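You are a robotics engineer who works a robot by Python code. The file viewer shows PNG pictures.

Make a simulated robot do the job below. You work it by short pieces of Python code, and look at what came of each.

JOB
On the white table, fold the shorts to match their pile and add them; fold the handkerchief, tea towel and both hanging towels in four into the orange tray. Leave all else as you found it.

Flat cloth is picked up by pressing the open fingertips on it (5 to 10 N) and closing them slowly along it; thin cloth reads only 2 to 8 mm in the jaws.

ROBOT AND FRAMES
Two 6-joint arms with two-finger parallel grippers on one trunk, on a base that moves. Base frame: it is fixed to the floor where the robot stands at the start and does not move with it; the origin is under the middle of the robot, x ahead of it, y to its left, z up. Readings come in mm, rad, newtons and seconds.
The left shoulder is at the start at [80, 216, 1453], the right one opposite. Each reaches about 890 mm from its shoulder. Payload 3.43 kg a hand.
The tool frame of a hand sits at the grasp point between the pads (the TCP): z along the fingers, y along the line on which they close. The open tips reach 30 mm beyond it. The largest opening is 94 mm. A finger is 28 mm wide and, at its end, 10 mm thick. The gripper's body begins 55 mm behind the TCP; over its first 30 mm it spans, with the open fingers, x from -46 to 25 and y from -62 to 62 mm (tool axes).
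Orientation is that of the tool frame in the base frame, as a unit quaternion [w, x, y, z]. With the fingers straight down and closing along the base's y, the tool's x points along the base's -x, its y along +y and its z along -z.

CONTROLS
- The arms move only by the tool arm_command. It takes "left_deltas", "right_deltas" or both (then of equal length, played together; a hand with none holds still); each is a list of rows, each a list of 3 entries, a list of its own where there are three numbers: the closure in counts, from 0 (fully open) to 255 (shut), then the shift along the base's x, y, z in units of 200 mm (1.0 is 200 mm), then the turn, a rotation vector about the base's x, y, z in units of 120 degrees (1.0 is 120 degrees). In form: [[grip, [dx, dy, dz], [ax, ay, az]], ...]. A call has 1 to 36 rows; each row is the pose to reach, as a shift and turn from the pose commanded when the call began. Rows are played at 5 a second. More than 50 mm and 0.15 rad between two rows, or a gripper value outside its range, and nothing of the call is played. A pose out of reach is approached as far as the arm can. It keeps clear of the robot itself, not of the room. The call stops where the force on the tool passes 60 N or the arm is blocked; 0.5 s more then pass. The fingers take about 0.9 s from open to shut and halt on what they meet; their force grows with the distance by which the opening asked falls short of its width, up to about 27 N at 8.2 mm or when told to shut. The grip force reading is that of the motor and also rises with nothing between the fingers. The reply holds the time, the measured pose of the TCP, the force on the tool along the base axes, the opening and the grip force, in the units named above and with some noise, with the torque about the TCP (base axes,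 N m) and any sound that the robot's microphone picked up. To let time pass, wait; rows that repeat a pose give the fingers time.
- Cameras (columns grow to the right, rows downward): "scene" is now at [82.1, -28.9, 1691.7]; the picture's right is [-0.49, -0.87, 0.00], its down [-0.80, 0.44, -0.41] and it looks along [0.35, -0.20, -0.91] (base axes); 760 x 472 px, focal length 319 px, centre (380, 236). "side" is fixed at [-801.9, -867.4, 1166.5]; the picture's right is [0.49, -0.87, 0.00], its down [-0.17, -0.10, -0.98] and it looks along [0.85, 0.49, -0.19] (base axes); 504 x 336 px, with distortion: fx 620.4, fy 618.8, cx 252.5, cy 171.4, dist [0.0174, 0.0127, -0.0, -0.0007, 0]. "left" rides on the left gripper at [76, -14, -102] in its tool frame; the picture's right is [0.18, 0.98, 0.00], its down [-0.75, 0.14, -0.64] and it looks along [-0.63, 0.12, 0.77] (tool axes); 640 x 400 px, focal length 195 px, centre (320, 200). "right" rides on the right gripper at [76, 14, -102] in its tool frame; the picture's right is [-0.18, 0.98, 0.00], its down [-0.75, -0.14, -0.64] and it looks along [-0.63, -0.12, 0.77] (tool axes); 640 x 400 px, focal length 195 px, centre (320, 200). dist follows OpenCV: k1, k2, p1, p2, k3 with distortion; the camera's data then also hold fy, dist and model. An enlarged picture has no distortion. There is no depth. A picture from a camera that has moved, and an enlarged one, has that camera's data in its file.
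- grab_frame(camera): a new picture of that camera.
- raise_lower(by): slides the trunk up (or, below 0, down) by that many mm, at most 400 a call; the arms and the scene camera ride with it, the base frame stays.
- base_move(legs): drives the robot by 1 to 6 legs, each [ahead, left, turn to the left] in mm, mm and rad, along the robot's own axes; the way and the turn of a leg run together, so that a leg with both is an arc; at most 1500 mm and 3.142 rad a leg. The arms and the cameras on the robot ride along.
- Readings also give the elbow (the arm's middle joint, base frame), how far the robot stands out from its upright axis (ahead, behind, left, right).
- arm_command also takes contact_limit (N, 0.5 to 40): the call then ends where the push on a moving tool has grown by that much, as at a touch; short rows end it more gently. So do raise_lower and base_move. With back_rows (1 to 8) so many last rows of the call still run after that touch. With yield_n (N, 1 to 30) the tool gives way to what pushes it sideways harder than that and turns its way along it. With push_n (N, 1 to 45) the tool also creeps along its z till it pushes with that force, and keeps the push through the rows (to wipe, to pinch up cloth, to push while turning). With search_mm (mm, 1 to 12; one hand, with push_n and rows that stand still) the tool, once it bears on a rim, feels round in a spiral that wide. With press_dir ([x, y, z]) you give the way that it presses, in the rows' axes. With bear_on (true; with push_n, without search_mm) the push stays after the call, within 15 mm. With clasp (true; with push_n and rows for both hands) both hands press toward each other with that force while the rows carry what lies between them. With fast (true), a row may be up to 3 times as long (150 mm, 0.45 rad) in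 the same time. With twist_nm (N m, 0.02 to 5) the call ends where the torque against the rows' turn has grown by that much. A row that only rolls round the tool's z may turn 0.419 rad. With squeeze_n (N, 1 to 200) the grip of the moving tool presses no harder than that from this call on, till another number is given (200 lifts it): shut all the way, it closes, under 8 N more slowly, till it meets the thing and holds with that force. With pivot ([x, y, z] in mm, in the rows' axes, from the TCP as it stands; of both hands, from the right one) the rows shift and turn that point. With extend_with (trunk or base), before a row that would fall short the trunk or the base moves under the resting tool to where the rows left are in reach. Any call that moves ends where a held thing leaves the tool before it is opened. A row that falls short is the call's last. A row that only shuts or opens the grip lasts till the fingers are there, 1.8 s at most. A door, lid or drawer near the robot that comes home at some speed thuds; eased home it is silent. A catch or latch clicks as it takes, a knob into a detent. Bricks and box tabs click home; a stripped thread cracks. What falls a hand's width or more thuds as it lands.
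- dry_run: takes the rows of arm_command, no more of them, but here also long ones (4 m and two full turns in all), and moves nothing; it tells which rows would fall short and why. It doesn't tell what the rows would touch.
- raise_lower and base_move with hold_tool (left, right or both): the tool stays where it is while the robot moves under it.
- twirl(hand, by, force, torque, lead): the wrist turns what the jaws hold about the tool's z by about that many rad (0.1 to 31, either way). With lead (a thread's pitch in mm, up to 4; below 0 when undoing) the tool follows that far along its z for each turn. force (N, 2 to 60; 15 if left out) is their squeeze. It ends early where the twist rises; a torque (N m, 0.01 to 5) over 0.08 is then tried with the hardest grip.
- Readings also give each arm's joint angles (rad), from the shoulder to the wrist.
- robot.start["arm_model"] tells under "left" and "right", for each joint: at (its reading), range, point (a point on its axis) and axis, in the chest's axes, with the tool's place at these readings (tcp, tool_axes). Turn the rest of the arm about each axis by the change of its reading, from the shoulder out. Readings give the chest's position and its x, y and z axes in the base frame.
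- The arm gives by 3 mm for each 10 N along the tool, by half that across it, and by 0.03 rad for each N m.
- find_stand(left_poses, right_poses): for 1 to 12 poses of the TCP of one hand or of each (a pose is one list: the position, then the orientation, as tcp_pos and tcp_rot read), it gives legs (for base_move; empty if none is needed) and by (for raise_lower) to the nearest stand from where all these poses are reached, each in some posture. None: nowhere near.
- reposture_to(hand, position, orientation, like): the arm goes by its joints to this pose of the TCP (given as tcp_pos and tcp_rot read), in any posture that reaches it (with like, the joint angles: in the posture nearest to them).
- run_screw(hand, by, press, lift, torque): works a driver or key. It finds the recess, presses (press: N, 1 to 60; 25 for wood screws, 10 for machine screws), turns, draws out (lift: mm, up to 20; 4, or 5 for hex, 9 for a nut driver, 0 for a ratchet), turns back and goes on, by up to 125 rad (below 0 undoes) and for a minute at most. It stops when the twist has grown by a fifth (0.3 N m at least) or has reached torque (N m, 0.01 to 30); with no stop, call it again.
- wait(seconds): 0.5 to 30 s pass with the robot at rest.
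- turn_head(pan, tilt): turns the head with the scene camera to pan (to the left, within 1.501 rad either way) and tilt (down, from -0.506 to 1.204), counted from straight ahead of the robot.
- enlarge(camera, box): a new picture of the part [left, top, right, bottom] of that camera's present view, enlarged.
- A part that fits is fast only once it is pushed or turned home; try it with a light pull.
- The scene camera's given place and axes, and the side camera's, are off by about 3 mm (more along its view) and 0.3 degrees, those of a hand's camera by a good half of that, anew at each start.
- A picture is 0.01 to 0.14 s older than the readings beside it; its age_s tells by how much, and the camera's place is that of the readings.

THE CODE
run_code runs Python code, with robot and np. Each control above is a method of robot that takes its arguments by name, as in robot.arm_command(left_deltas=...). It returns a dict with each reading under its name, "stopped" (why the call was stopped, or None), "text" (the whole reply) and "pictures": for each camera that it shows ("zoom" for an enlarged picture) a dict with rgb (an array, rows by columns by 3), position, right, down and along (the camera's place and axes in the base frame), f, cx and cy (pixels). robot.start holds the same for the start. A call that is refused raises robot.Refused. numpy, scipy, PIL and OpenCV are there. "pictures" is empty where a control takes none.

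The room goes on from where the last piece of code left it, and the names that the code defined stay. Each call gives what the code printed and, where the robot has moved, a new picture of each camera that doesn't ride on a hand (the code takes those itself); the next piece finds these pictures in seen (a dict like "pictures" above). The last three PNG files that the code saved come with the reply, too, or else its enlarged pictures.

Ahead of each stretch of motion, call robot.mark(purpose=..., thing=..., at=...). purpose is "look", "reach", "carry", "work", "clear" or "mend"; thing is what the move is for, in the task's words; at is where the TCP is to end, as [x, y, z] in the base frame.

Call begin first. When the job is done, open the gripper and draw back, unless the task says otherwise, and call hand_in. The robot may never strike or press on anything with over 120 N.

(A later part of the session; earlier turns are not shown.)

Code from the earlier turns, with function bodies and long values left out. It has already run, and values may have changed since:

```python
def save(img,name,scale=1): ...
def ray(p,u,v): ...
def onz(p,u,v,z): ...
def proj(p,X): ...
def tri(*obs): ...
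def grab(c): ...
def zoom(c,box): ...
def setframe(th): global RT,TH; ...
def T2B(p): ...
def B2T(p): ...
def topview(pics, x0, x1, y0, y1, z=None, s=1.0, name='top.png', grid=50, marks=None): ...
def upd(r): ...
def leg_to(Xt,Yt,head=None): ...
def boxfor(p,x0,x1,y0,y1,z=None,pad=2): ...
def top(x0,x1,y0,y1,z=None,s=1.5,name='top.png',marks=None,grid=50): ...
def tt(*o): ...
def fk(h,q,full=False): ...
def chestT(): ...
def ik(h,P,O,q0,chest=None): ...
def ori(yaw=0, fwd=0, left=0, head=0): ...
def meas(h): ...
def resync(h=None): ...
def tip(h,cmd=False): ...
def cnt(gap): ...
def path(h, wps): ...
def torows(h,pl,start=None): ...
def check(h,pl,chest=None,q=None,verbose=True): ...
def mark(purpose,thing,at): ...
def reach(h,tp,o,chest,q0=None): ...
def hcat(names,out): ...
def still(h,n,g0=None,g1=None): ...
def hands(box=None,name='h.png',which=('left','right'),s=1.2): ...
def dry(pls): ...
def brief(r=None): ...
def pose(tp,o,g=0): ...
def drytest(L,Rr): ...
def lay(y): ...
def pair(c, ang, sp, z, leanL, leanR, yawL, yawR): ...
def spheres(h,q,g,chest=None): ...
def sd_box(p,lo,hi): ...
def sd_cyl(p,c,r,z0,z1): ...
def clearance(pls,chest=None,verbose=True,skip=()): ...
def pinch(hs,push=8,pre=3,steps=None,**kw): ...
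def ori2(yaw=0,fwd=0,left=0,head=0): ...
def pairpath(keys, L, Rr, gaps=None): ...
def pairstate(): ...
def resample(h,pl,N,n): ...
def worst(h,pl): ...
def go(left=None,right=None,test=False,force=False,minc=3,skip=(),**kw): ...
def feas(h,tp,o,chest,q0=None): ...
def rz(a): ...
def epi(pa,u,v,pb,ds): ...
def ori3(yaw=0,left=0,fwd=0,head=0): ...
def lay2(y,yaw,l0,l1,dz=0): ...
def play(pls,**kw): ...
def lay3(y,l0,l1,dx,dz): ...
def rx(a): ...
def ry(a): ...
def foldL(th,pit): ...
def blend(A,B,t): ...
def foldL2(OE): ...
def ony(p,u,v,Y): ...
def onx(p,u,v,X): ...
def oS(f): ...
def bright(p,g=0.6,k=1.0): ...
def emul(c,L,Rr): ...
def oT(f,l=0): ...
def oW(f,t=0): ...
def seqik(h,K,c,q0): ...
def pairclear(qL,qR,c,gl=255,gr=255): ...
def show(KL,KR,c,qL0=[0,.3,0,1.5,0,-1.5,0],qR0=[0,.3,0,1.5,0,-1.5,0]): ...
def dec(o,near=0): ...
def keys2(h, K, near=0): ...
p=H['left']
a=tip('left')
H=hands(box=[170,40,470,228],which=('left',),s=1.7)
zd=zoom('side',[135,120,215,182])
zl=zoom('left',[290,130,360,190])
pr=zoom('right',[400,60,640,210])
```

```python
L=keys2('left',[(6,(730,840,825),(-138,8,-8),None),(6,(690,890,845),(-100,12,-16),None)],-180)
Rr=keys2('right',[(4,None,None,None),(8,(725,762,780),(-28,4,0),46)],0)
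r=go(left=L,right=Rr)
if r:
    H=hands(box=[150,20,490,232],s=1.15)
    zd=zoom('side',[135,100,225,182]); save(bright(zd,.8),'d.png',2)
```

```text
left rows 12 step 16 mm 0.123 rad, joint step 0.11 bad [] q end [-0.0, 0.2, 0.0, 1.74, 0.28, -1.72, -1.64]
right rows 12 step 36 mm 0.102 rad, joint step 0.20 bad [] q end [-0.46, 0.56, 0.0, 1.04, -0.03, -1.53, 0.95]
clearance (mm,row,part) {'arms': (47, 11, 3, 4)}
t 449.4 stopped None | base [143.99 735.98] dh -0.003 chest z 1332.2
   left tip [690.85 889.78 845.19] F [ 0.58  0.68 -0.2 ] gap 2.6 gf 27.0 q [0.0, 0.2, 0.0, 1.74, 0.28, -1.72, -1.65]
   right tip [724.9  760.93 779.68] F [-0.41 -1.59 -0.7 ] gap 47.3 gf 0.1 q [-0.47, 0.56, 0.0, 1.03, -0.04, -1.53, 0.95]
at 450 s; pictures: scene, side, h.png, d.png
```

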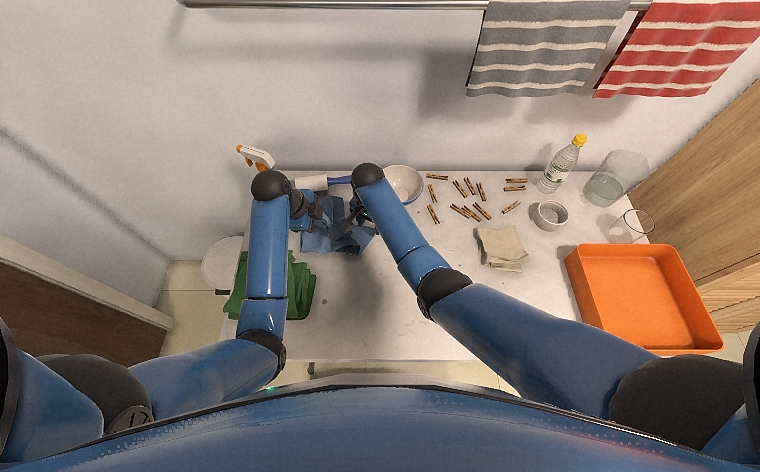

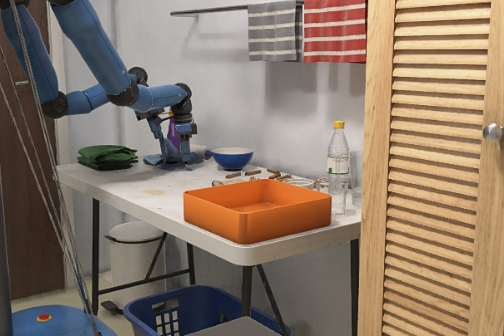

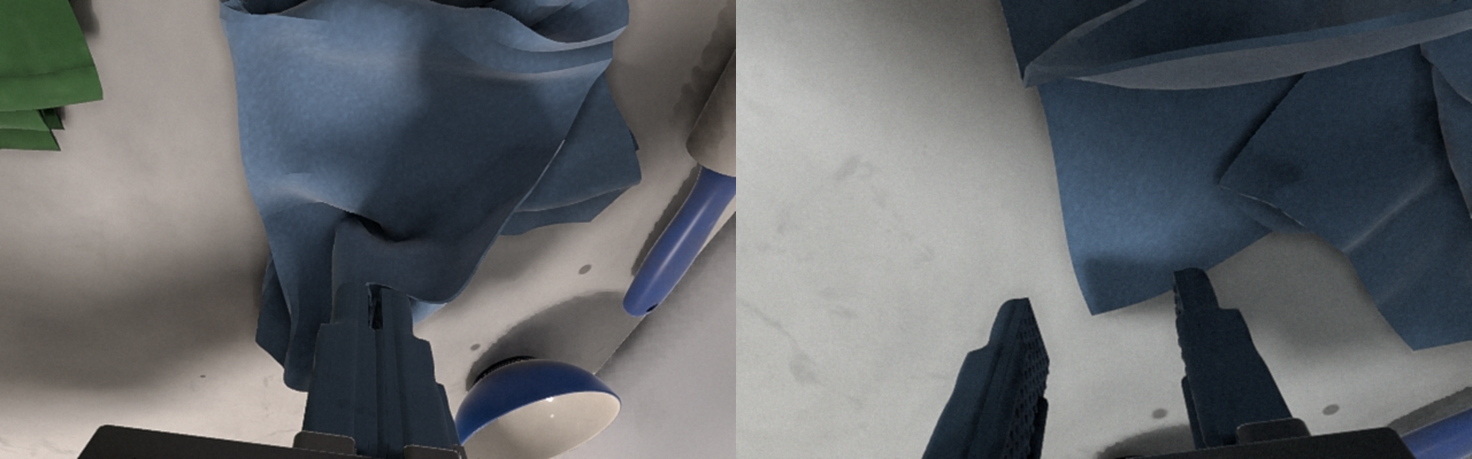

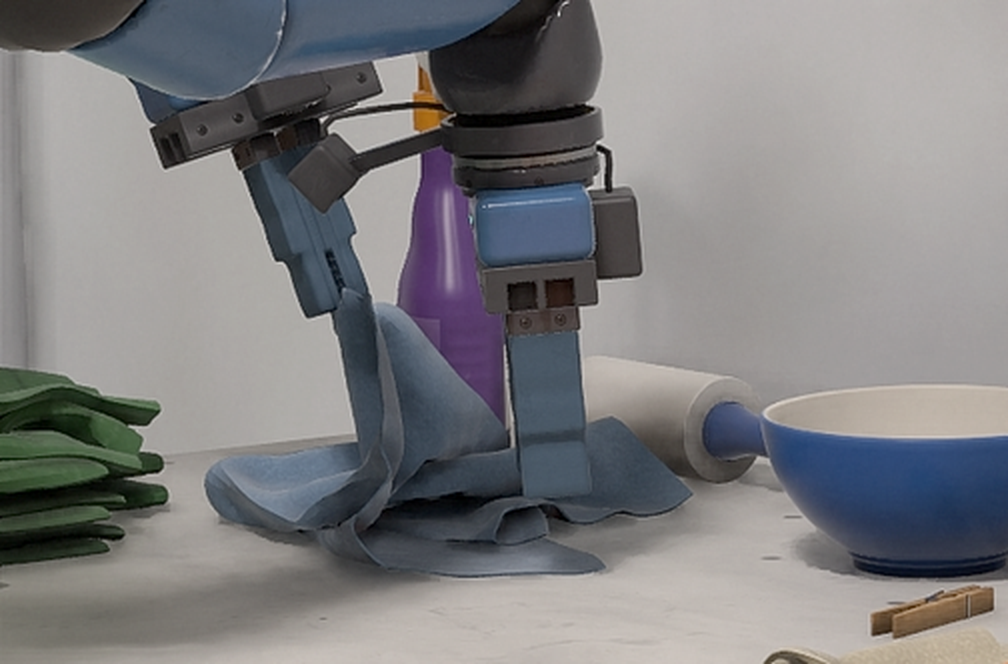

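```python
p=H['right']
for u,v in ((1091,315),(1058,200),(1040,95),(1180,275),(1275,233),(1220,185)):
    print(B2T(onz(p,(u-736)/1.15,v/1.15,743)))
```

```text
[740.3  744.56 743.  ]
[693.36 767.71 743.  ]
[665.79 785.53 743.  ]
[749.46 786.81 743.  ]
[758.32 826.31 743.  ]
[727.6  817.71 743.  ]
at 450 s; pictures: none, as the robot has not moved
```

```python
mark('reach','tea towel',(728,765,742))
r=go(right=[(4,(728,765,745),ori2(-26,3,0),46)])
r=pinch(['right'],push=7,press_dir=[0,0,-1])
a=tip('right')
mark('work','tea towel',(680,610,1100))
r=go(right=keys2('right',[(5,a+[-16,-14,62],(-52,8,4),None)],0))
H=hands(box=[170,40,470,228],which=('right',),s=1.7)
```

```text
right rows 4 step 9 mm 0.011 rad, joint step 0.06 bad [] q end [-0.46, 0.61, 0.0, 0.83, -0.02, -1.39, 0.92]
clearance (mm,row,part) {'arms': (53, 0, 3, 4)}
t 450.8 stopped None | base [144.04 736.11] dh -0.003 chest z 1332.2
   left tip [691.14 890.35 844.99] F [-0.17  1.67  0.1 ] gap 2.6 gf 26.5 q [0.0, 0.2, 0.0, 1.74, 0.28, -1.72, -1.65]
   right tip [727.77 765.45 744.84] F [ 0.2  -0.46  1.4 ] gap 47.3 gf 0.1 q [-0.46, 0.62, 0.0, 0.82, -0.02, -1.39, 0.92]
t 458.3 stopped None | base [144.04 736.11] dh -0.003 chest z 1332.2
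   left tip [690.55 890.34 845.38] F [ 0.63  1.58 -0.2 ] gap 2.6 gf 27.0 q [0.0, 0.2, 0.0, 1.74, 0.28, -1.72, -1.65]
   right tip [729.03 766.49 741.44] F [-0.95  1.44  5.3 ] gap 2.6 gf 26.7 q [-0.46, 0.63, 0.0, 0.79, -0.02, -1.37, 0.92]
right rows 5 step 13 mm 0.094 rad, joint step 0.14 bad [] q end [-0.44, 0.43, 0.0, 1.31, 0.0, -1.58, 1.35]
clearance (mm,row,part) {'arms': (40, 4, 3, 4)}
t 459.9 stopped None | base [144.04 736.11] dh -0.003 chest z 1332.2
   left tip [690.83 889.56 845.09] F [ 1.09  1.01 -0.3 ] gap 2.6 gf 27.2 q [0.0, 0.2, 0.0, 1.75, 0.28, -1.72, -1.65]
   right tip [711.7  751.1  798.54] F [ 1.33 -1.83 -1.1 ] gap 2.6 gf 27.2 q [-0.44, 0.43, 0.0, 1.3, 0.0, -1.57, 1.35]
at 460 s; pictures: scene, side, h.png
```

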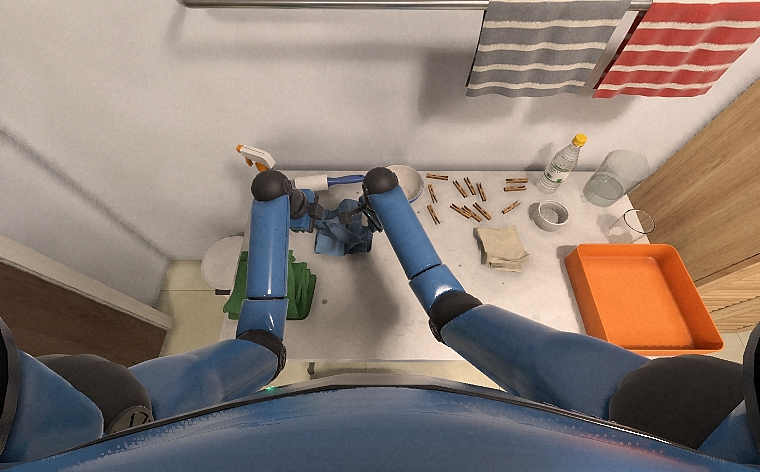

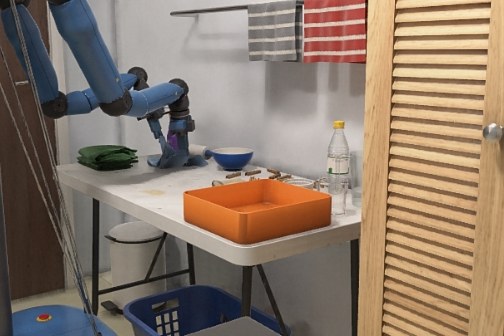

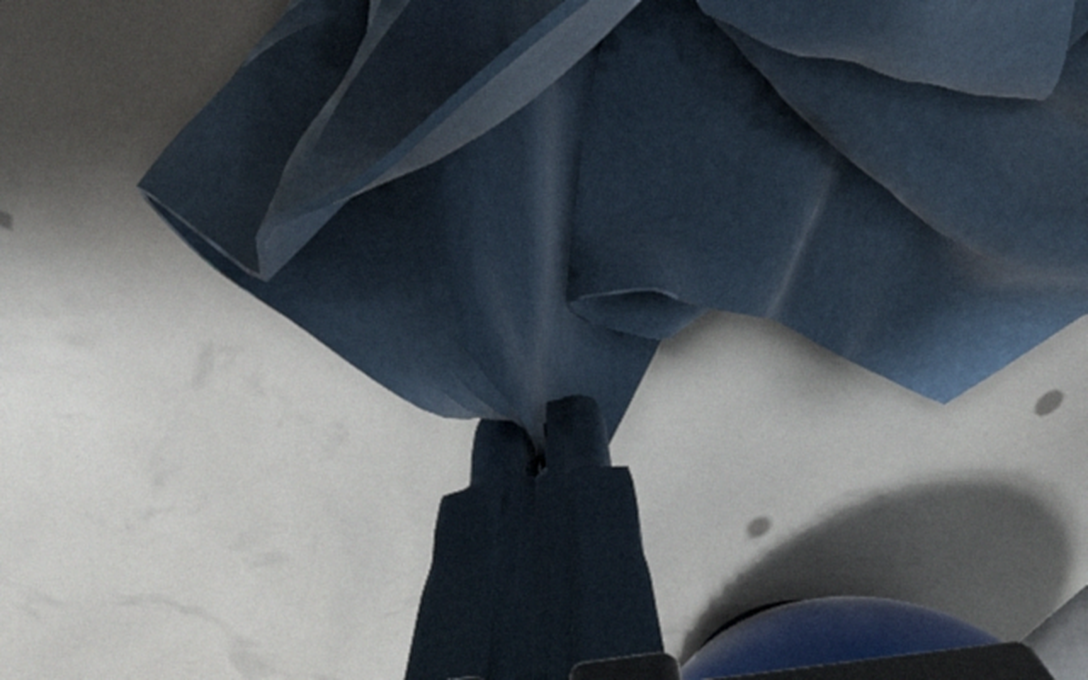

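```python
L=keys2('left',[(7,(686,886,965),(-92,28,-6),None),(7,(668,878,1112),(-90,50,0),None)],-90)
Rr=keys2('right',[(7,(690,650,945),(-80,28,2),None),(7,(668,616,1112),(-90,50,0),None)],-50)
r=go(left=L,right=Rr)
if r:
    r=upd(robot.raise_lower(by=75)); resync(); brief(r)
    zd=zoom('side',[100,20,260,190]); save(bright(zd,.8),'d.png',2)
    zs=zoom('scene',[250,60,510,290]); save(bright(zs,.8),'s.png',1.4)
```

```text
left rows 14 step 22 mm 0.062 rad, joint step 0.06 bad [] q end [-0.28, 0.22, 0.0, 2.51, -0.22, -1.87, -1.45]
right rows 14 step 27 mm 0.102 rad, joint step 0.15 bad [] q end [-0.34, 0.23, 0.0, 2.5, -0.27, -1.87, 1.71]
clearance (mm,row,part) {'arms': (50, 0, 3, 4)}
t 463.3 stopped None | base [144.04 736.11] dh -0.003 chest z 1332.2
   left tip [ 667.74  878.15 1112.06] F [0.17 1.38 0.6 ] gap 2.6 gf 26.5 q [-0.27, 0.22, 0.0, 2.52, -0.22, -1.87, -1.45]
   right tip [ 667.52  616.16 1112.55] F [ 0.01  0.22 -3.  ] gap 2.6 gf 26.9 q [-0.35, 0.23, 0.0, 2.5, -0.27, -1.87, 1.71]
t 464.8 stopped None | base [143.95 736.08] dh -0.003 chest z 1406.8
   left tip [ 667.59  877.98 1186.06] F [ 0.75 -0.98 -0.2 ] gap 2.6 gf 26.7 q [-0.27, 0.22, 0.0, 2.52, -0.22, -1.87, -1.45]
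   right tip [ 667.71  616.18 1186.42] F [ 0.08 -0.18 -1.9 ] gap 2.6 gf 26.7 q [-0.35, 0.23, 0.0, 2.49, -0.27, -1.87, 1.71]
at 465 s; pictures: scene, side, d.png, s.png
```

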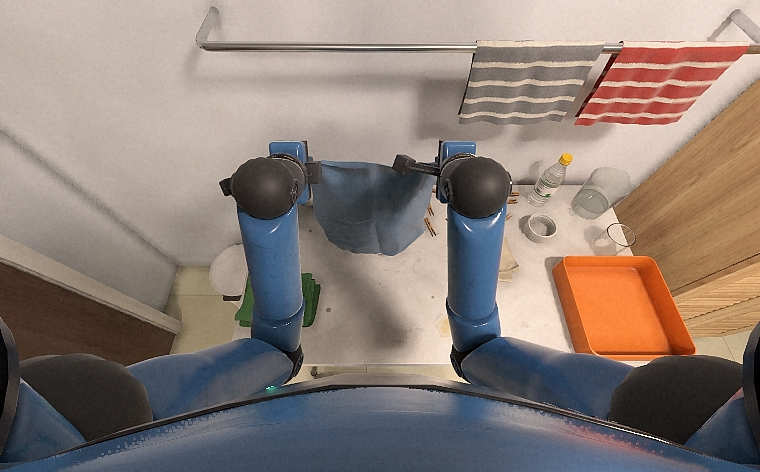

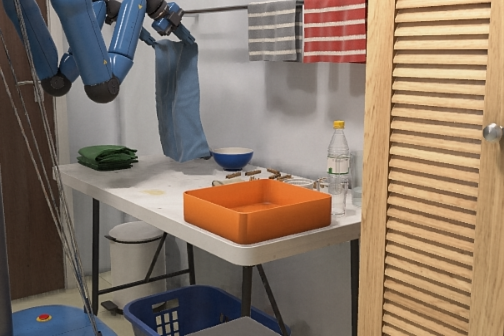

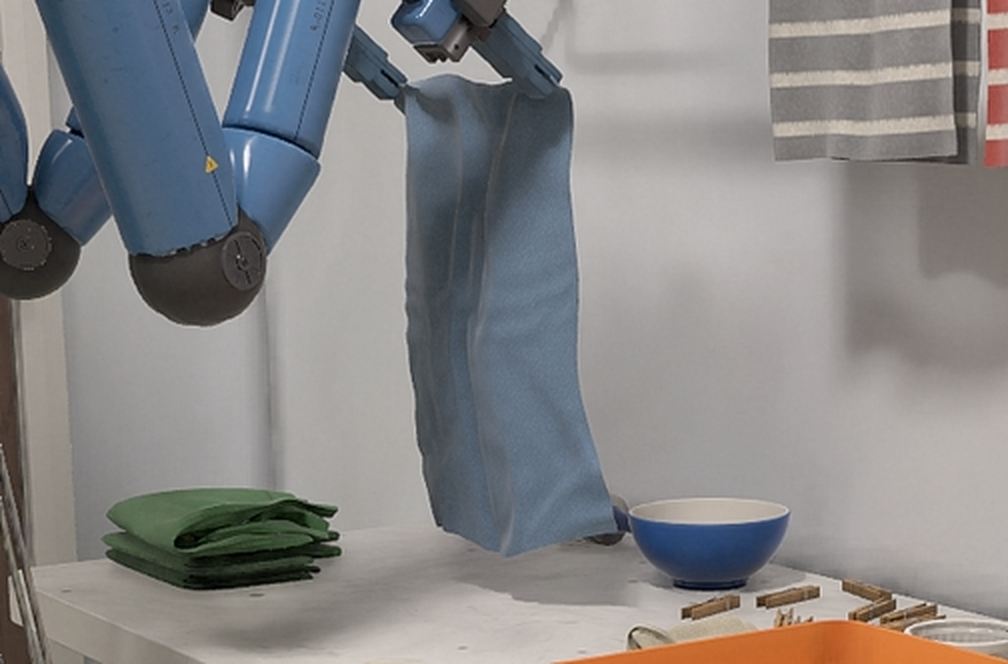

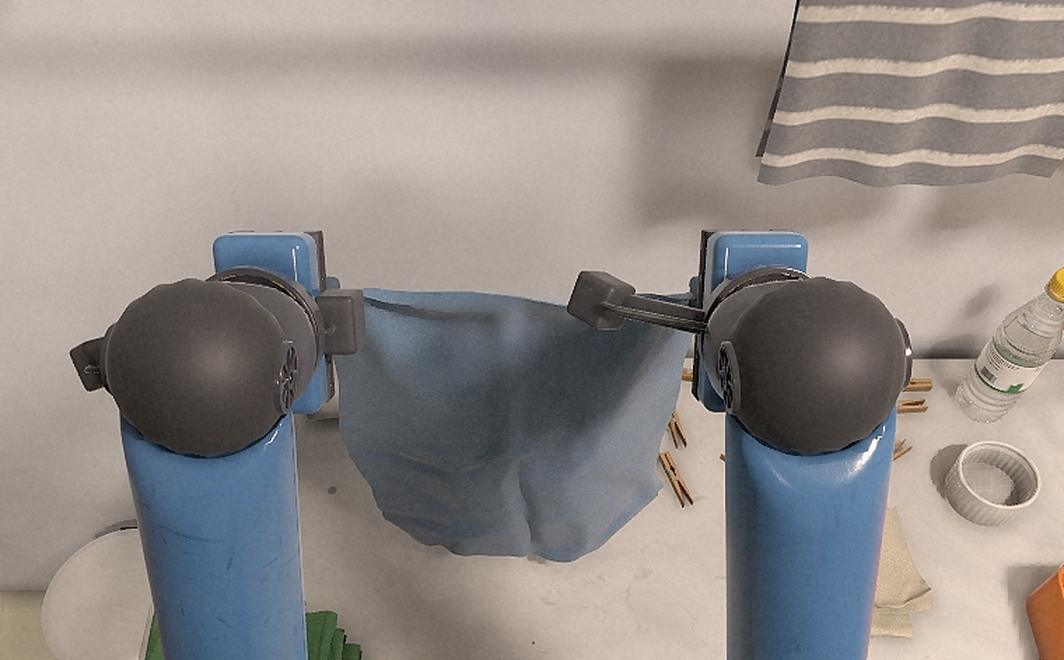

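```python
print('BL',tt((zs,384/1.4,517/1.4),(zd,437/2,527/2)))
print('BR',tt((zs,658/1.4,497/1.4),(zd,617/2,532/2)))
print('Bmid',tt((zs,560/1.4,561/1.4),(zd,505/2,556/2)))
print('top mid',tt((zs,500/1.4,295/1.4),(zd,470/2,80/2)))
pl=grab('left'); save(bright(pl,.8),'l.png',1.5)
for c in ([110,640,1407],[90,640,1407]):
    print(c)
    K=[(634,1186,50),(634,1150,47),(530,1055,36),(428,958,22),(500,935,10),(570,860,-8),(610,762,-28)]
    KL=[((x,775,z),ori3(-90,0,f)) for x,z,f in K]; KR=[((x,508,z),ori3(-90,0,f)) for x,z,f in K]
    show(KL,KR,c,[0,.3,0,1.5,0,-1.5,-1.5],[0,.3,0,1.5,0,-1.5,1.5]); print(emul(c,KL,KR)[:600])
```

```text
BL (array([717.35, 898.  , 780.27]), [6.0, 6.0])
BR (array([725.26, 603.14, 813.89]), [2.2, 2.2])
Bmid (array([670.18, 705.43, 782.18]), [1.6, 1.6])
top mid (array([ 672.04,  754.98, 1189.95]), [5.4, 5.4])
[110, 640, 1407]
   L [-0.3   0.22  2.51 -0.24 -1.87 -1.45] 0 0.00 | R [-0.31  0.22  2.51 -0.24 -1.87  1.7 ] 0 0.00 | arms 124
   L [-0.29  0.15  2.46 -0.22 -1.81 -1.42] 0 0.00 | R [-0.3   0.15  2.46 -0.22 -1.81  1.72] 0 0.00 | arms 124
   L [-0.39 -0.18  2.55 -0.23 -1.78 -1.3 ] 1 0.01 | R [-0.4  -0.18  2.55 -0.24 -1.78  1.85] 0 0.01 | arms 123
   L [-0.49 -0.47  2.5  -0.18 -1.69 -1.13] 0 0.00 | R [-0.51 -0.46  2.5  -0.18 -1.69  2.02] 0 0.00 | arms 124
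   L [-0.29 -0.14  2.22 -0.05 -1.91 -1.3 ] 0 0.00 | R [-0.3  -0.14  2.22 -0.05 -1.92  1.85] 0 0.00 | arms 124
   L [-0.19  0.18  1.61  0.03 -1.93 -1.37] 0 0.00 | R [-0.2   0.19  1.61  0.03 -1.93  1.78] 0 0.00 | arms 124
   L [-0.15  0.78  0.22  0.07 -1.45 -1.44] 1 0.03 | R [-0.16  0.78  0.22  0.07 -1.45  1.7 ] 1 0.03 | arms 126
left hand would fall short: row 7 (row 7: the arm is stretched; short by 5.0 mm and 0.017 rad; the last pose is in reach with the trunk moved by -50.0 mm; with extend_with the robot looks for a place from which the rows are in reach)
right hand would fall short: row 7 (row 7: the arm is stretched; short by 6.0 mm and 0.017 rad; the last pose is in reach with the trunk moved by -50.0 mm; with extend_with the robot looks for a place from which the rows are in reach)
[90, 640, 1407]
   L [-0.28  0.25  2.45 -0.22 -1.84 -1.45] 0 0.00 | R [-0.29  0.25  2.45 -0.23 -1.84  1.7 ] 0 0.00 | arms 124
   L [-0.27  0.19  2.4  -0.2  -1.79 -1.43] 0 0.00 | R [-0.28  0.19  2.4  -0.21 -1.79  1.72] 0 0.00 | arms 124
   L [-0.35 -0.13  2.5  -0.21 -1.77 -1.33] 0 0.00 | R [-0.36 -0.13  2.5  -0.21 -1.77  1.82] 0 0.00 | arms 124
   L [-0.44 -0.41  2.47 -0.16 -1.71 -1.18] 0 0.00 | R [-0.46 -0.4   2.46 -0.17 -1.71  1.97] 0 0.00 | arms 124
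   L [-0.27 -0.09  2.17 -0.05 -1.91 -1.32] 0 0.00 | R [-0.28 -0.08  2.17 -0.05 -1.92  1.83] 0 0.00 | arms 124
   L [-0.18  0.24  1.54  0.03 -1.91 -1.38] 0 0.00 | R [-0.19  0.24  1.54  0.03 -1.91  1.77] 0 0.00 | arms 124
   L [-0.15  0.8   0.22  0.07 -1.4  -1.45] 4 0.10 | R [-0.15  0.8   0.22  0.07 -1.4   1.7 ] 4 0.10 | arms 128
left hand would fall short: row 7 (row 7: the arm is stretched; short by 15.0 mm and 0.052 rad; the last pose is in reach with the trunk moved by -50.0 mm; with extend_with the robot looks for a place from which the rows are in reach)
right hand would fall short: row 7 (row 7: the arm is stretched; short by 17.0 mm and 0.052 rad; the last pose is in reach with the trunk moved by -50.0 mm; with extend_with the robot looks for a place from which the rows are in reach)
at 466 s; pictures: scene, side, l.png
```

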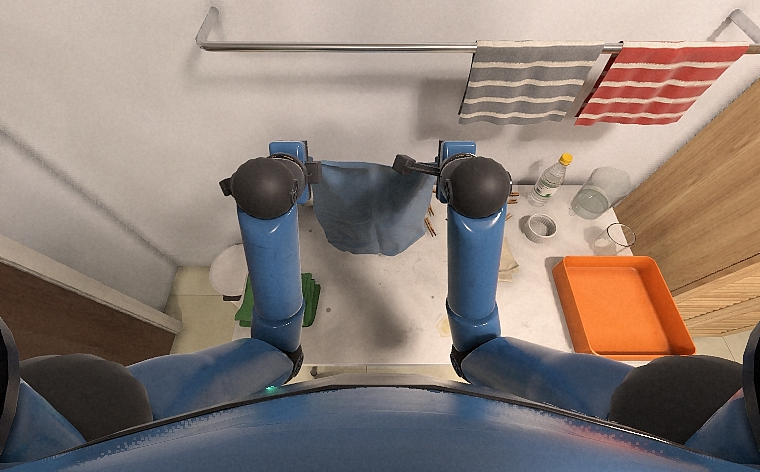

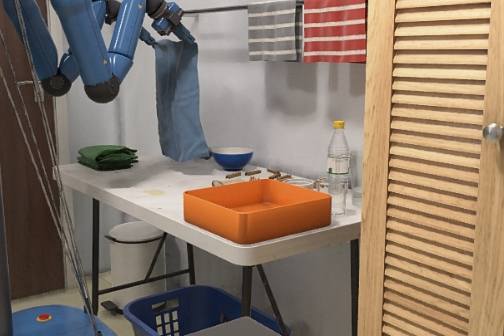

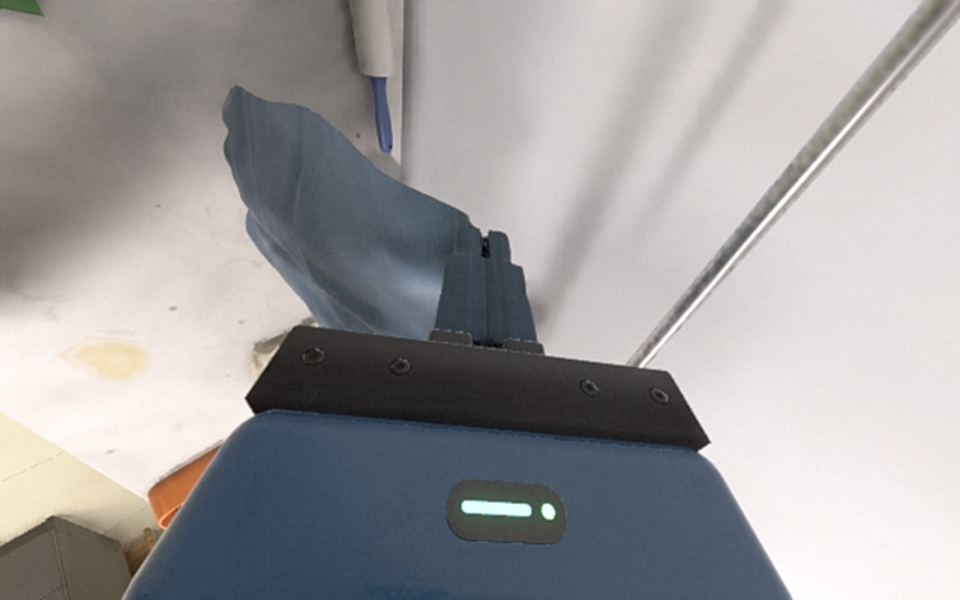

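```python
def sym(K,c,yl=780,yr=514):
    KL=[((x,yl,z),ori3(-90,0,f)) for x,z,f in K]; KR=[((x,yr,z),ori3(-90,0,f)) for x,z,f in K]
    a=seqik('left',KL,c,[0,.3,0,1.5,0,-1.5,-1.5])
    print(c,[(k,round(x[0][3],2),round(x[0][5],2),round(x[1])) for k,x in zip(K,a)]); print('    ',emul(c,KL,KR)[:300])
sym([(665,1152,42),(545,1102,36),(485,1030,30),(428,955,20),(500,935,10),(570,860,-8),(608,762,-22)],[75,645,1407])
sym([(665,1152,42),(555,1102,36),(490,1030,30),(428,955,20),(500,935,10),(570,860,-8),(605,762,-20)],[95,645,1407])
sym([(665,1152,42),(565,1102,36),(495,1030,30),(420,955,20),(500,935,10),(570,860,-8),(600,762,-24)],[105,645,1407])
```

```text
[75, 645, 1407] [((665, 1152, 42), np.float64(2.22), np.float64(-1.85), 0), ((545, 1102, 36), np.float64(2.5), np.float64(-1.95), 0), ((485, 1030, 30), np.float64(2.51), np.float64(-1.82), 0), ((428, 955, 20), np.float64(2.42), np.float64(-1.75), 0), ((500, 935, 10), np.float64(2.13), np.float64(-1.91), 0), ((570, 860, -8), np.float64(1.48), np.float64(-1.9), 0), ((608, 762, -22), np.float64(0.22), np.float64(-1.36), 2)]
     left hand would fall short: row 7 (row 7: the arm is stretched; short by 6.0 mm and 0.017 rad; the last pose is in reach with the trunk moved by -100.0 mm; with extend_with the robot looks for a place from which the rows are in reach)
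right hand would fall short: row 7 (row 7: the arm is stretched; 
[95, 645, 1407] [((665, 1152, 42), np.float64(2.29), np.float64(-1.88), 0), ((555, 1102, 36), np.float64(2.53), np.float64(-1.95), 0), ((490, 1030, 30), np.float64(2.54), np.float64(-1.82), 0), ((428, 955, 20), np.float64(2.46), np.float64(-1.74), 0), ((500, 935, 10), np.float64(2.18), np.float64(-1.92), 0), ((570, 860, -8), np.float64(1.56), np.float64(-1.92), 0), ((605, 762, -20), np.float64(0.64), np.float64(-1.57), 0)]
     every row is in reach
[105, 645, 1407] [((665, 1152, 42), np.float64(2.32), np.float64(-1.89), 0), ((565, 1102, 36), np.float64(2.53), np.float64(-1.95), 0), ((495, 1030, 30), np.float64(2.55), np.float64(-1.83), 1), ((420, 955, 20), np.float64(2.49), np.float64(-1.73), 0), ((500, 935, 10), np.float64(2.21), np.float64(-1.92), 0), ((570, 860, -8), np.float64(1.59), np.float64(-1.93), 0), ((600, 762, -24), np.float64(0.58), np.float64(-1.6), 0)]
     every row is in reach
at 466 s; pictures: scene, side
```

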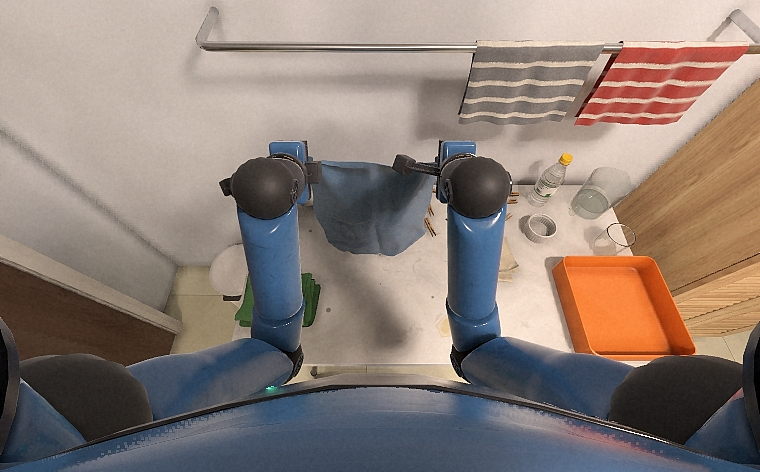

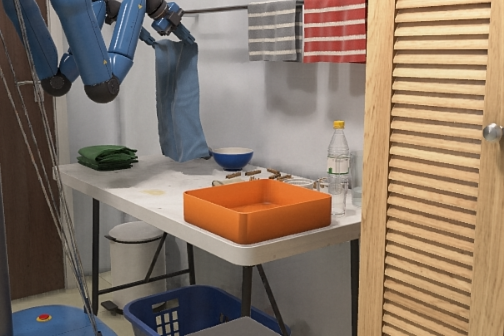

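```python
mark('work','tea towel',(430,785,958))
r=upd(robot.base_move(legs=[leg_to(95,645)])); resync(); brief(r)
K=[(3,655,1150,43),(5,558,1102,36),(3,492,1030,30),(4,428,957,20)]
L=[(n,(x,785,z),ori3(-90,0,f),None) for n,x,z,f in K]; Rr=[(n,(x,519,z-10),ori3(-90,0,f),None) for n,x,z,f in K]
r=go(left=L,right=Rr)
if r:
    zd=zoom('side',[80,80,260,210]); save(bright(zd,.8),'d.png',2)
    zz=top(360,780,440,860,s=2)
    pl=grab('left'); save(bright(pl,.8),'l.png',1.5)
```

```text
t 468.2 stopped None | base [ 92.81 647.48] dh -0.003 chest z 1406.8
   left tip [ 617.81  785.85 1186.86] F [ 1.05 -1.18 -0.4 ] gap 2.6 gf 27.3 q [-0.27, 0.22, 0.0, 2.52, -0.22, -1.87, -1.45]
   right tip [ 618.82  524.08 1187.07] F [ 2.06  0.77 -1.3 ] gap 2.6 gf 26.9 q [-0.35, 0.23, 0.0, 2.49, -0.27, -1.87, 1.71]
left rows 15 step 34 mm 0.044 rad, joint step 0.10 bad [] q end [-0.41, -0.4, 0.0, 2.47, -0.14, -1.74, -1.21]
right rows 15 step 34 mm 0.044 rad, joint step 0.10 bad [] q end [-0.48, -0.39, 0.0, 2.43, -0.16, -1.72, 2.0]
clearance (mm,row,part) {'arms': (121, 0, 3, 4)}
t 472.9 stopped None | base [ 93.01 647.78] dh -0.001 chest z 1406.8
   left tip [428.78 786.51 956.39] F [ 1.06 -0.2   1.7 ] gap 2.6 gf 26.9 q [-0.41, -0.4, 0.0, 2.47, -0.14, -1.74, -1.21]
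   right tip [428.19 519.95 946.79] F [ 0.62  0.59 -1.5 ] gap 2.4 gf 27.0 q [-0.48, -0.39, 0.0, 2.43, -0.16, -1.73, 2.0]
at 474 s; pictures: scene, side, d.png, top.png, l.png
```

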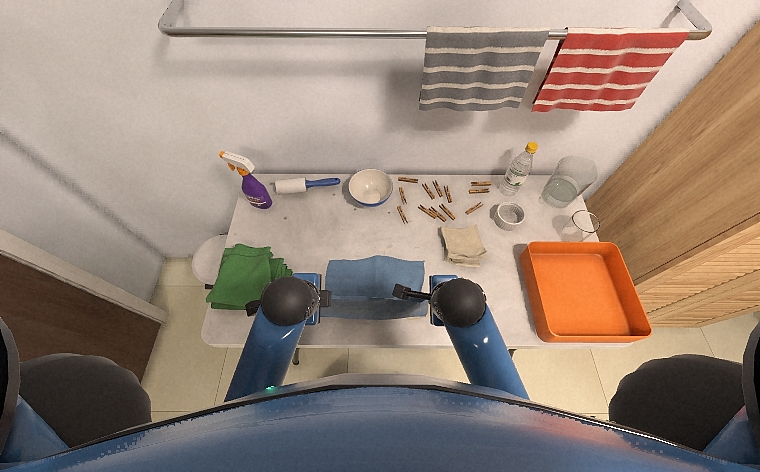

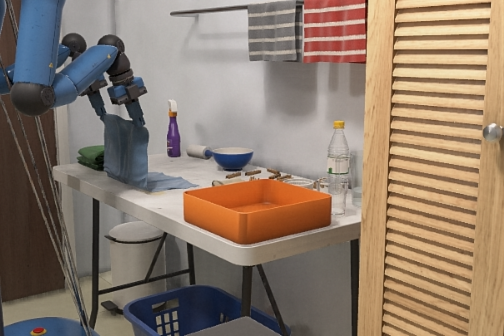

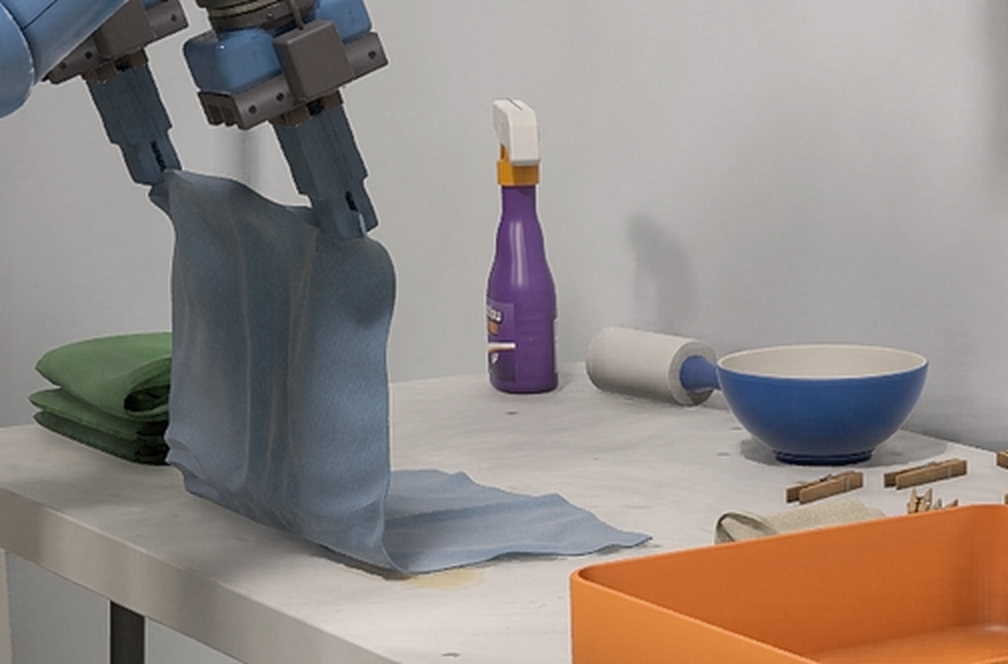

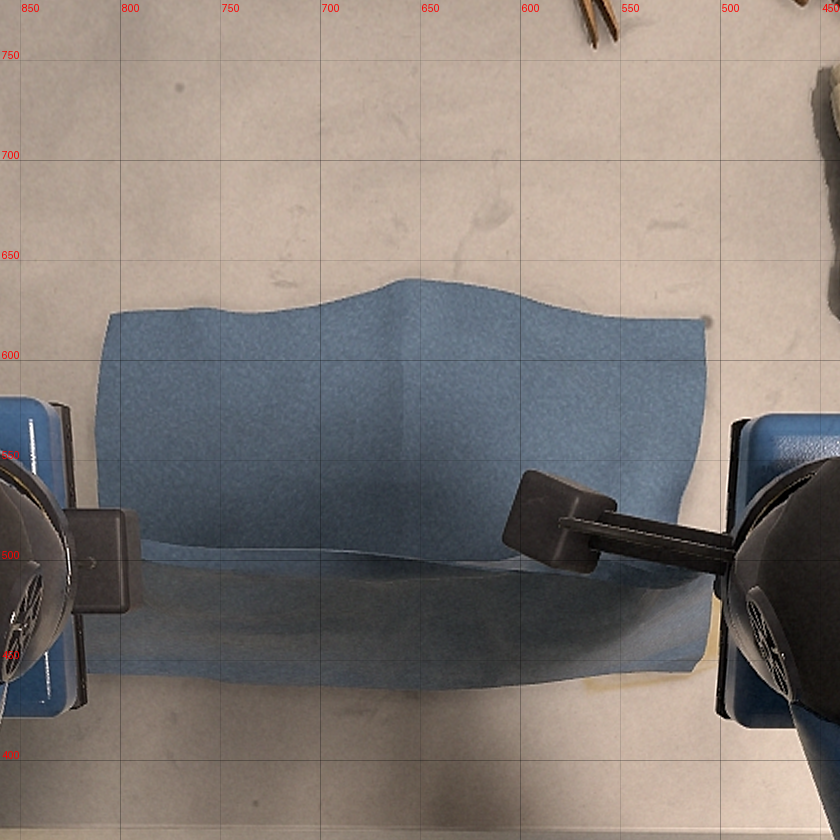

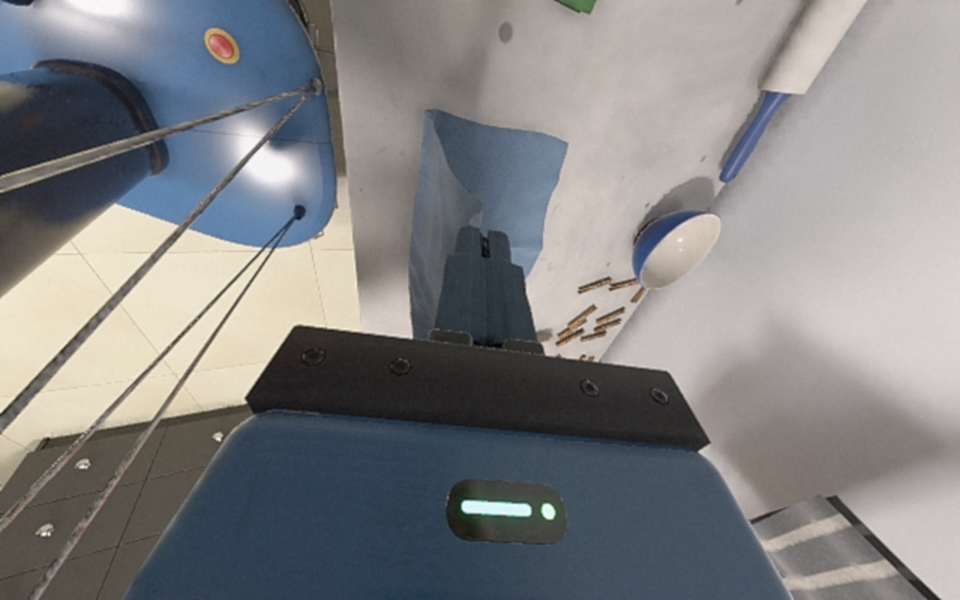

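```python
K=[(3,480,921,12),(4,548,876,-2),(3,586,812,-14),(3,596,762,-22)]
L=[(n,(x,789,z),ori3(-90,0,f),None) for n,x,z,f in K]
Rr=[(n,(x-d[0],523,z-d[1]),ori3(-90,0,f),None) for (n,x,z,f),d in zip(K,((3,10),(7,7),(10,3),(11,0)))]
r=go(left=L,right=Rr)
if r:
    zd=zoom('side',[80,110,260,220]); save(bright(zd,.8),'d.png',2)
    zz=top(360,700,460,860,s=2.2)
    H=hands(box=[110,0,530,262],s=1.2)
```

```text
left rows 13 step 29 mm 0.070 rad, joint step 0.23 bad [] q end [-0.14, 0.58, 0.0, 0.64, 0.05, -1.6, -1.44]
right rows 13 step 27 mm 0.070 rad, joint step 0.20 bad [] q end [-0.18, 0.54, 0.0, 0.71, 0.07, -1.63, 1.74]
clearance (mm,row,part) {'arms': (121, 1, 3, 4)}
t 477.1 stopped None | base [ 93.1  647.82] dh -0.001 chest z 1406.8
   left tip [596.75 788.7  762.37] F [-1.19  0.25 -1.6 ] gap 2.6 gf 27.4 q [-0.14, 0.58, 0.0, 0.65, 0.05, -1.6, -1.44]
   right tip [585.67 523.5  762.46] F [ 0.45 -0.03 -1.2 ] gap 2.4 gf 27.6 q [-0.19, 0.54, 0.0, 0.71, 0.07, -1.63, 1.74]
at 477 s; pictures: scene, side, d.png, top.png, h.png
```

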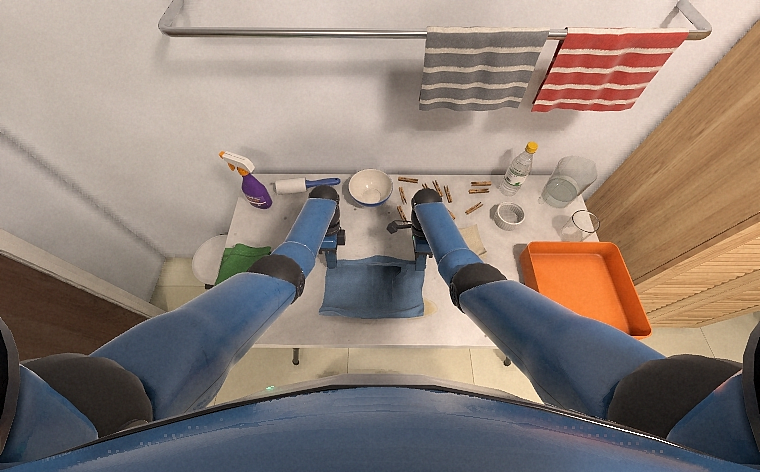

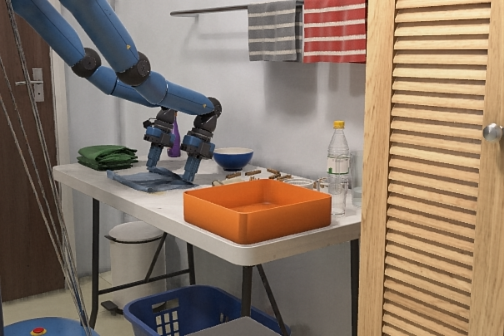

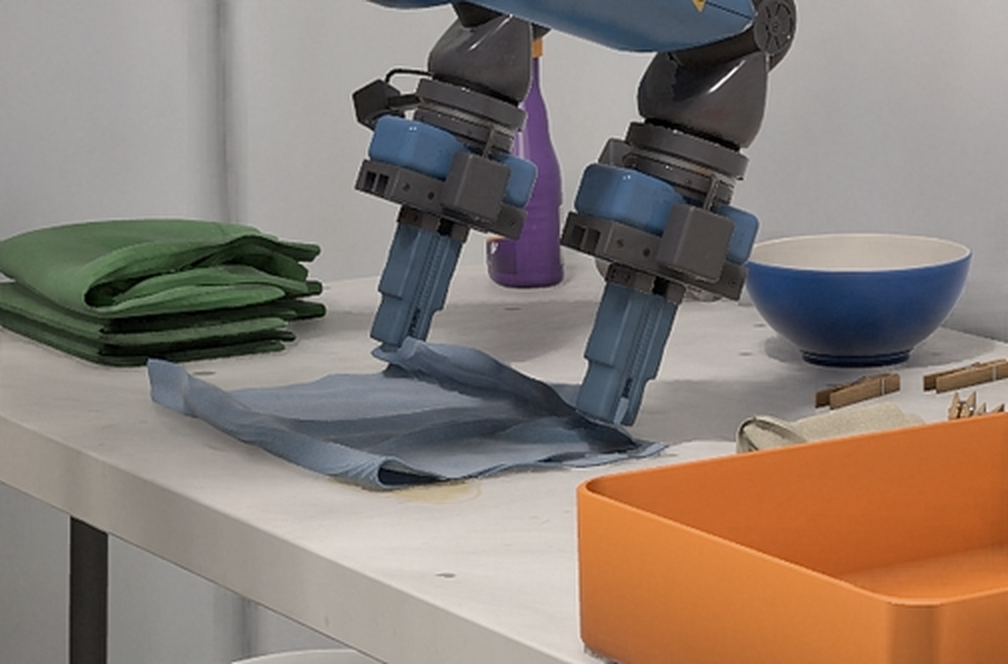

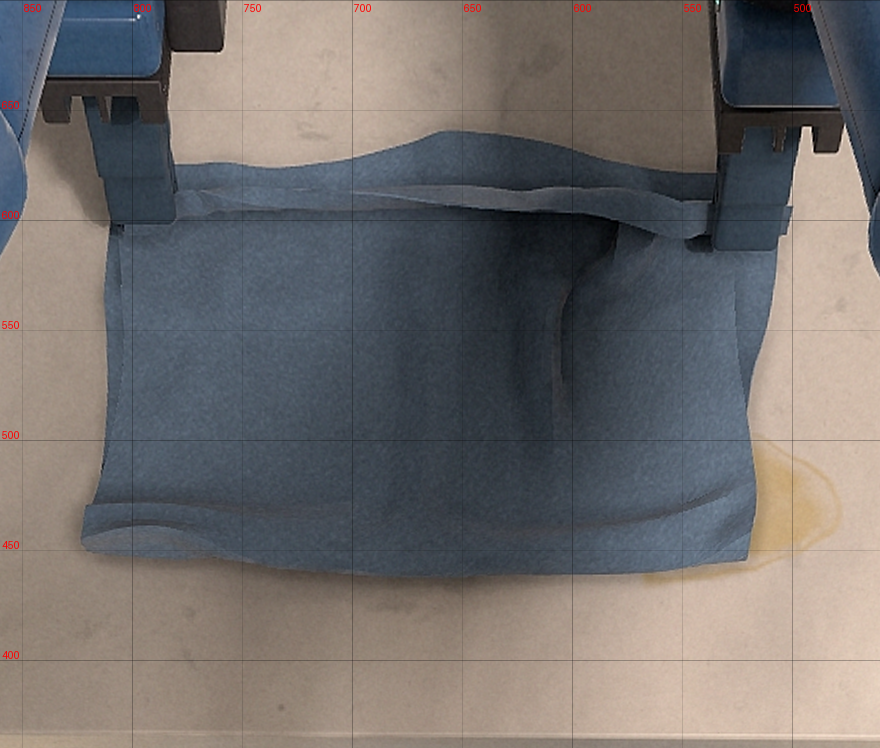

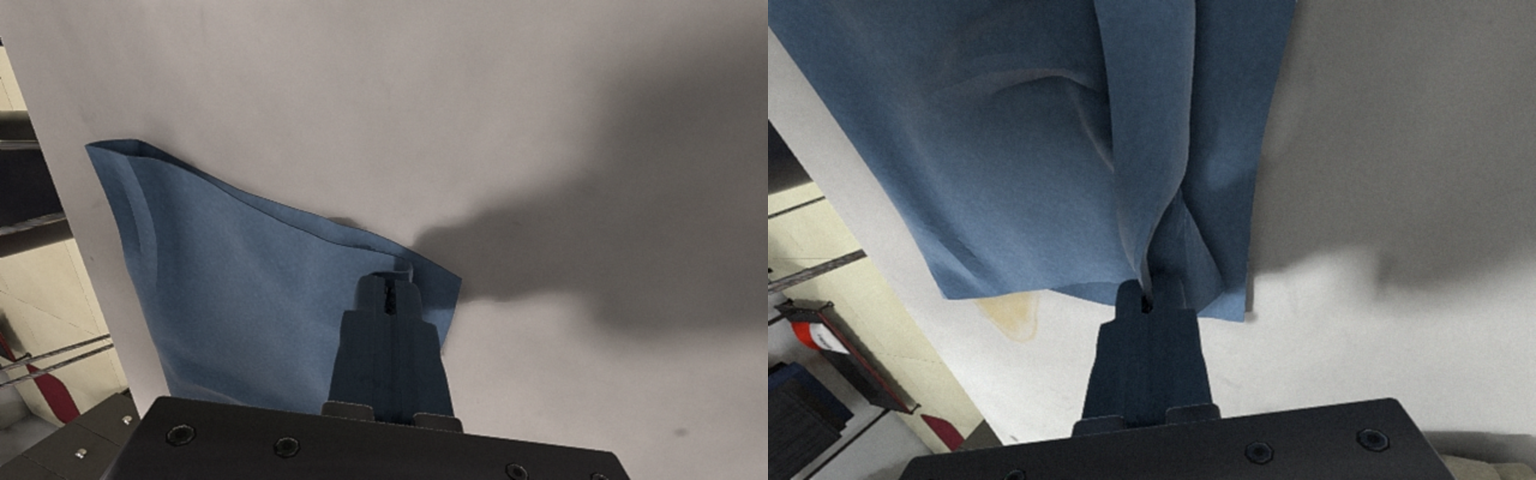

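```python
mark('mend','tea towel',(597,789,762))
K=[(3,580,835,-10),(3,520,905,6),(3,450,935,18),(3,402,928,22)]
L=[(n,(x,789,z),ori3(-90,0,f),None) for n,x,z,f in K]
Rr=[(n,(x-d[0],523,z-d[1]),ori3(-90,0,f),None) for (n,x,z,f),d in zip(K,((10,3),(7,7),(3,10),(0,10)))]
r=go(left=L,right=Rr)
if r:
    zd=zoom('side',[80,100,260,220]); save(bright(zd,.8),'d.png',2)
    zz=top(360,700,460,860,s=2.2)
    pl=zoom('left',[200,30,440,180]); save(bright(pl,.8),'l.png',1.5)
```

```text
left rows 12 step 36 mm 0.093 rad, joint step 0.32 bad [] q end [-0.48, -0.54, 0.0, 2.44, -0.17, -1.56, -1.12]
right rows 12 step 34 mm 0.093 rad, joint step 0.30 bad [] q end [-0.58, -0.51, 0.0, 2.4, -0.21, -1.56, 2.12]
clearance (mm,row,part) {'arms': (122, 11, 3, 4)}
t 480.6 stopped None | base [ 93.01 647.78] dh -0.001 chest z 1406.8
   left tip [400.16 788.93 927.78] F [ 0.93 -0.91  0.5 ] gap 2.6 gf 26.7 q [-0.48, -0.55, 0.0, 2.45, -0.18, -1.56, -1.11]
   right tip [401.93 522.9  917.94] F [ 2.02 -2.18  0.  ] gap 2.4 gf 27.2 q [-0.58, -0.51, 0.0, 2.4, -0.2, -1.56, 2.12]
at 481 s; pictures: scene, side, d.png, top.png, l.png
```

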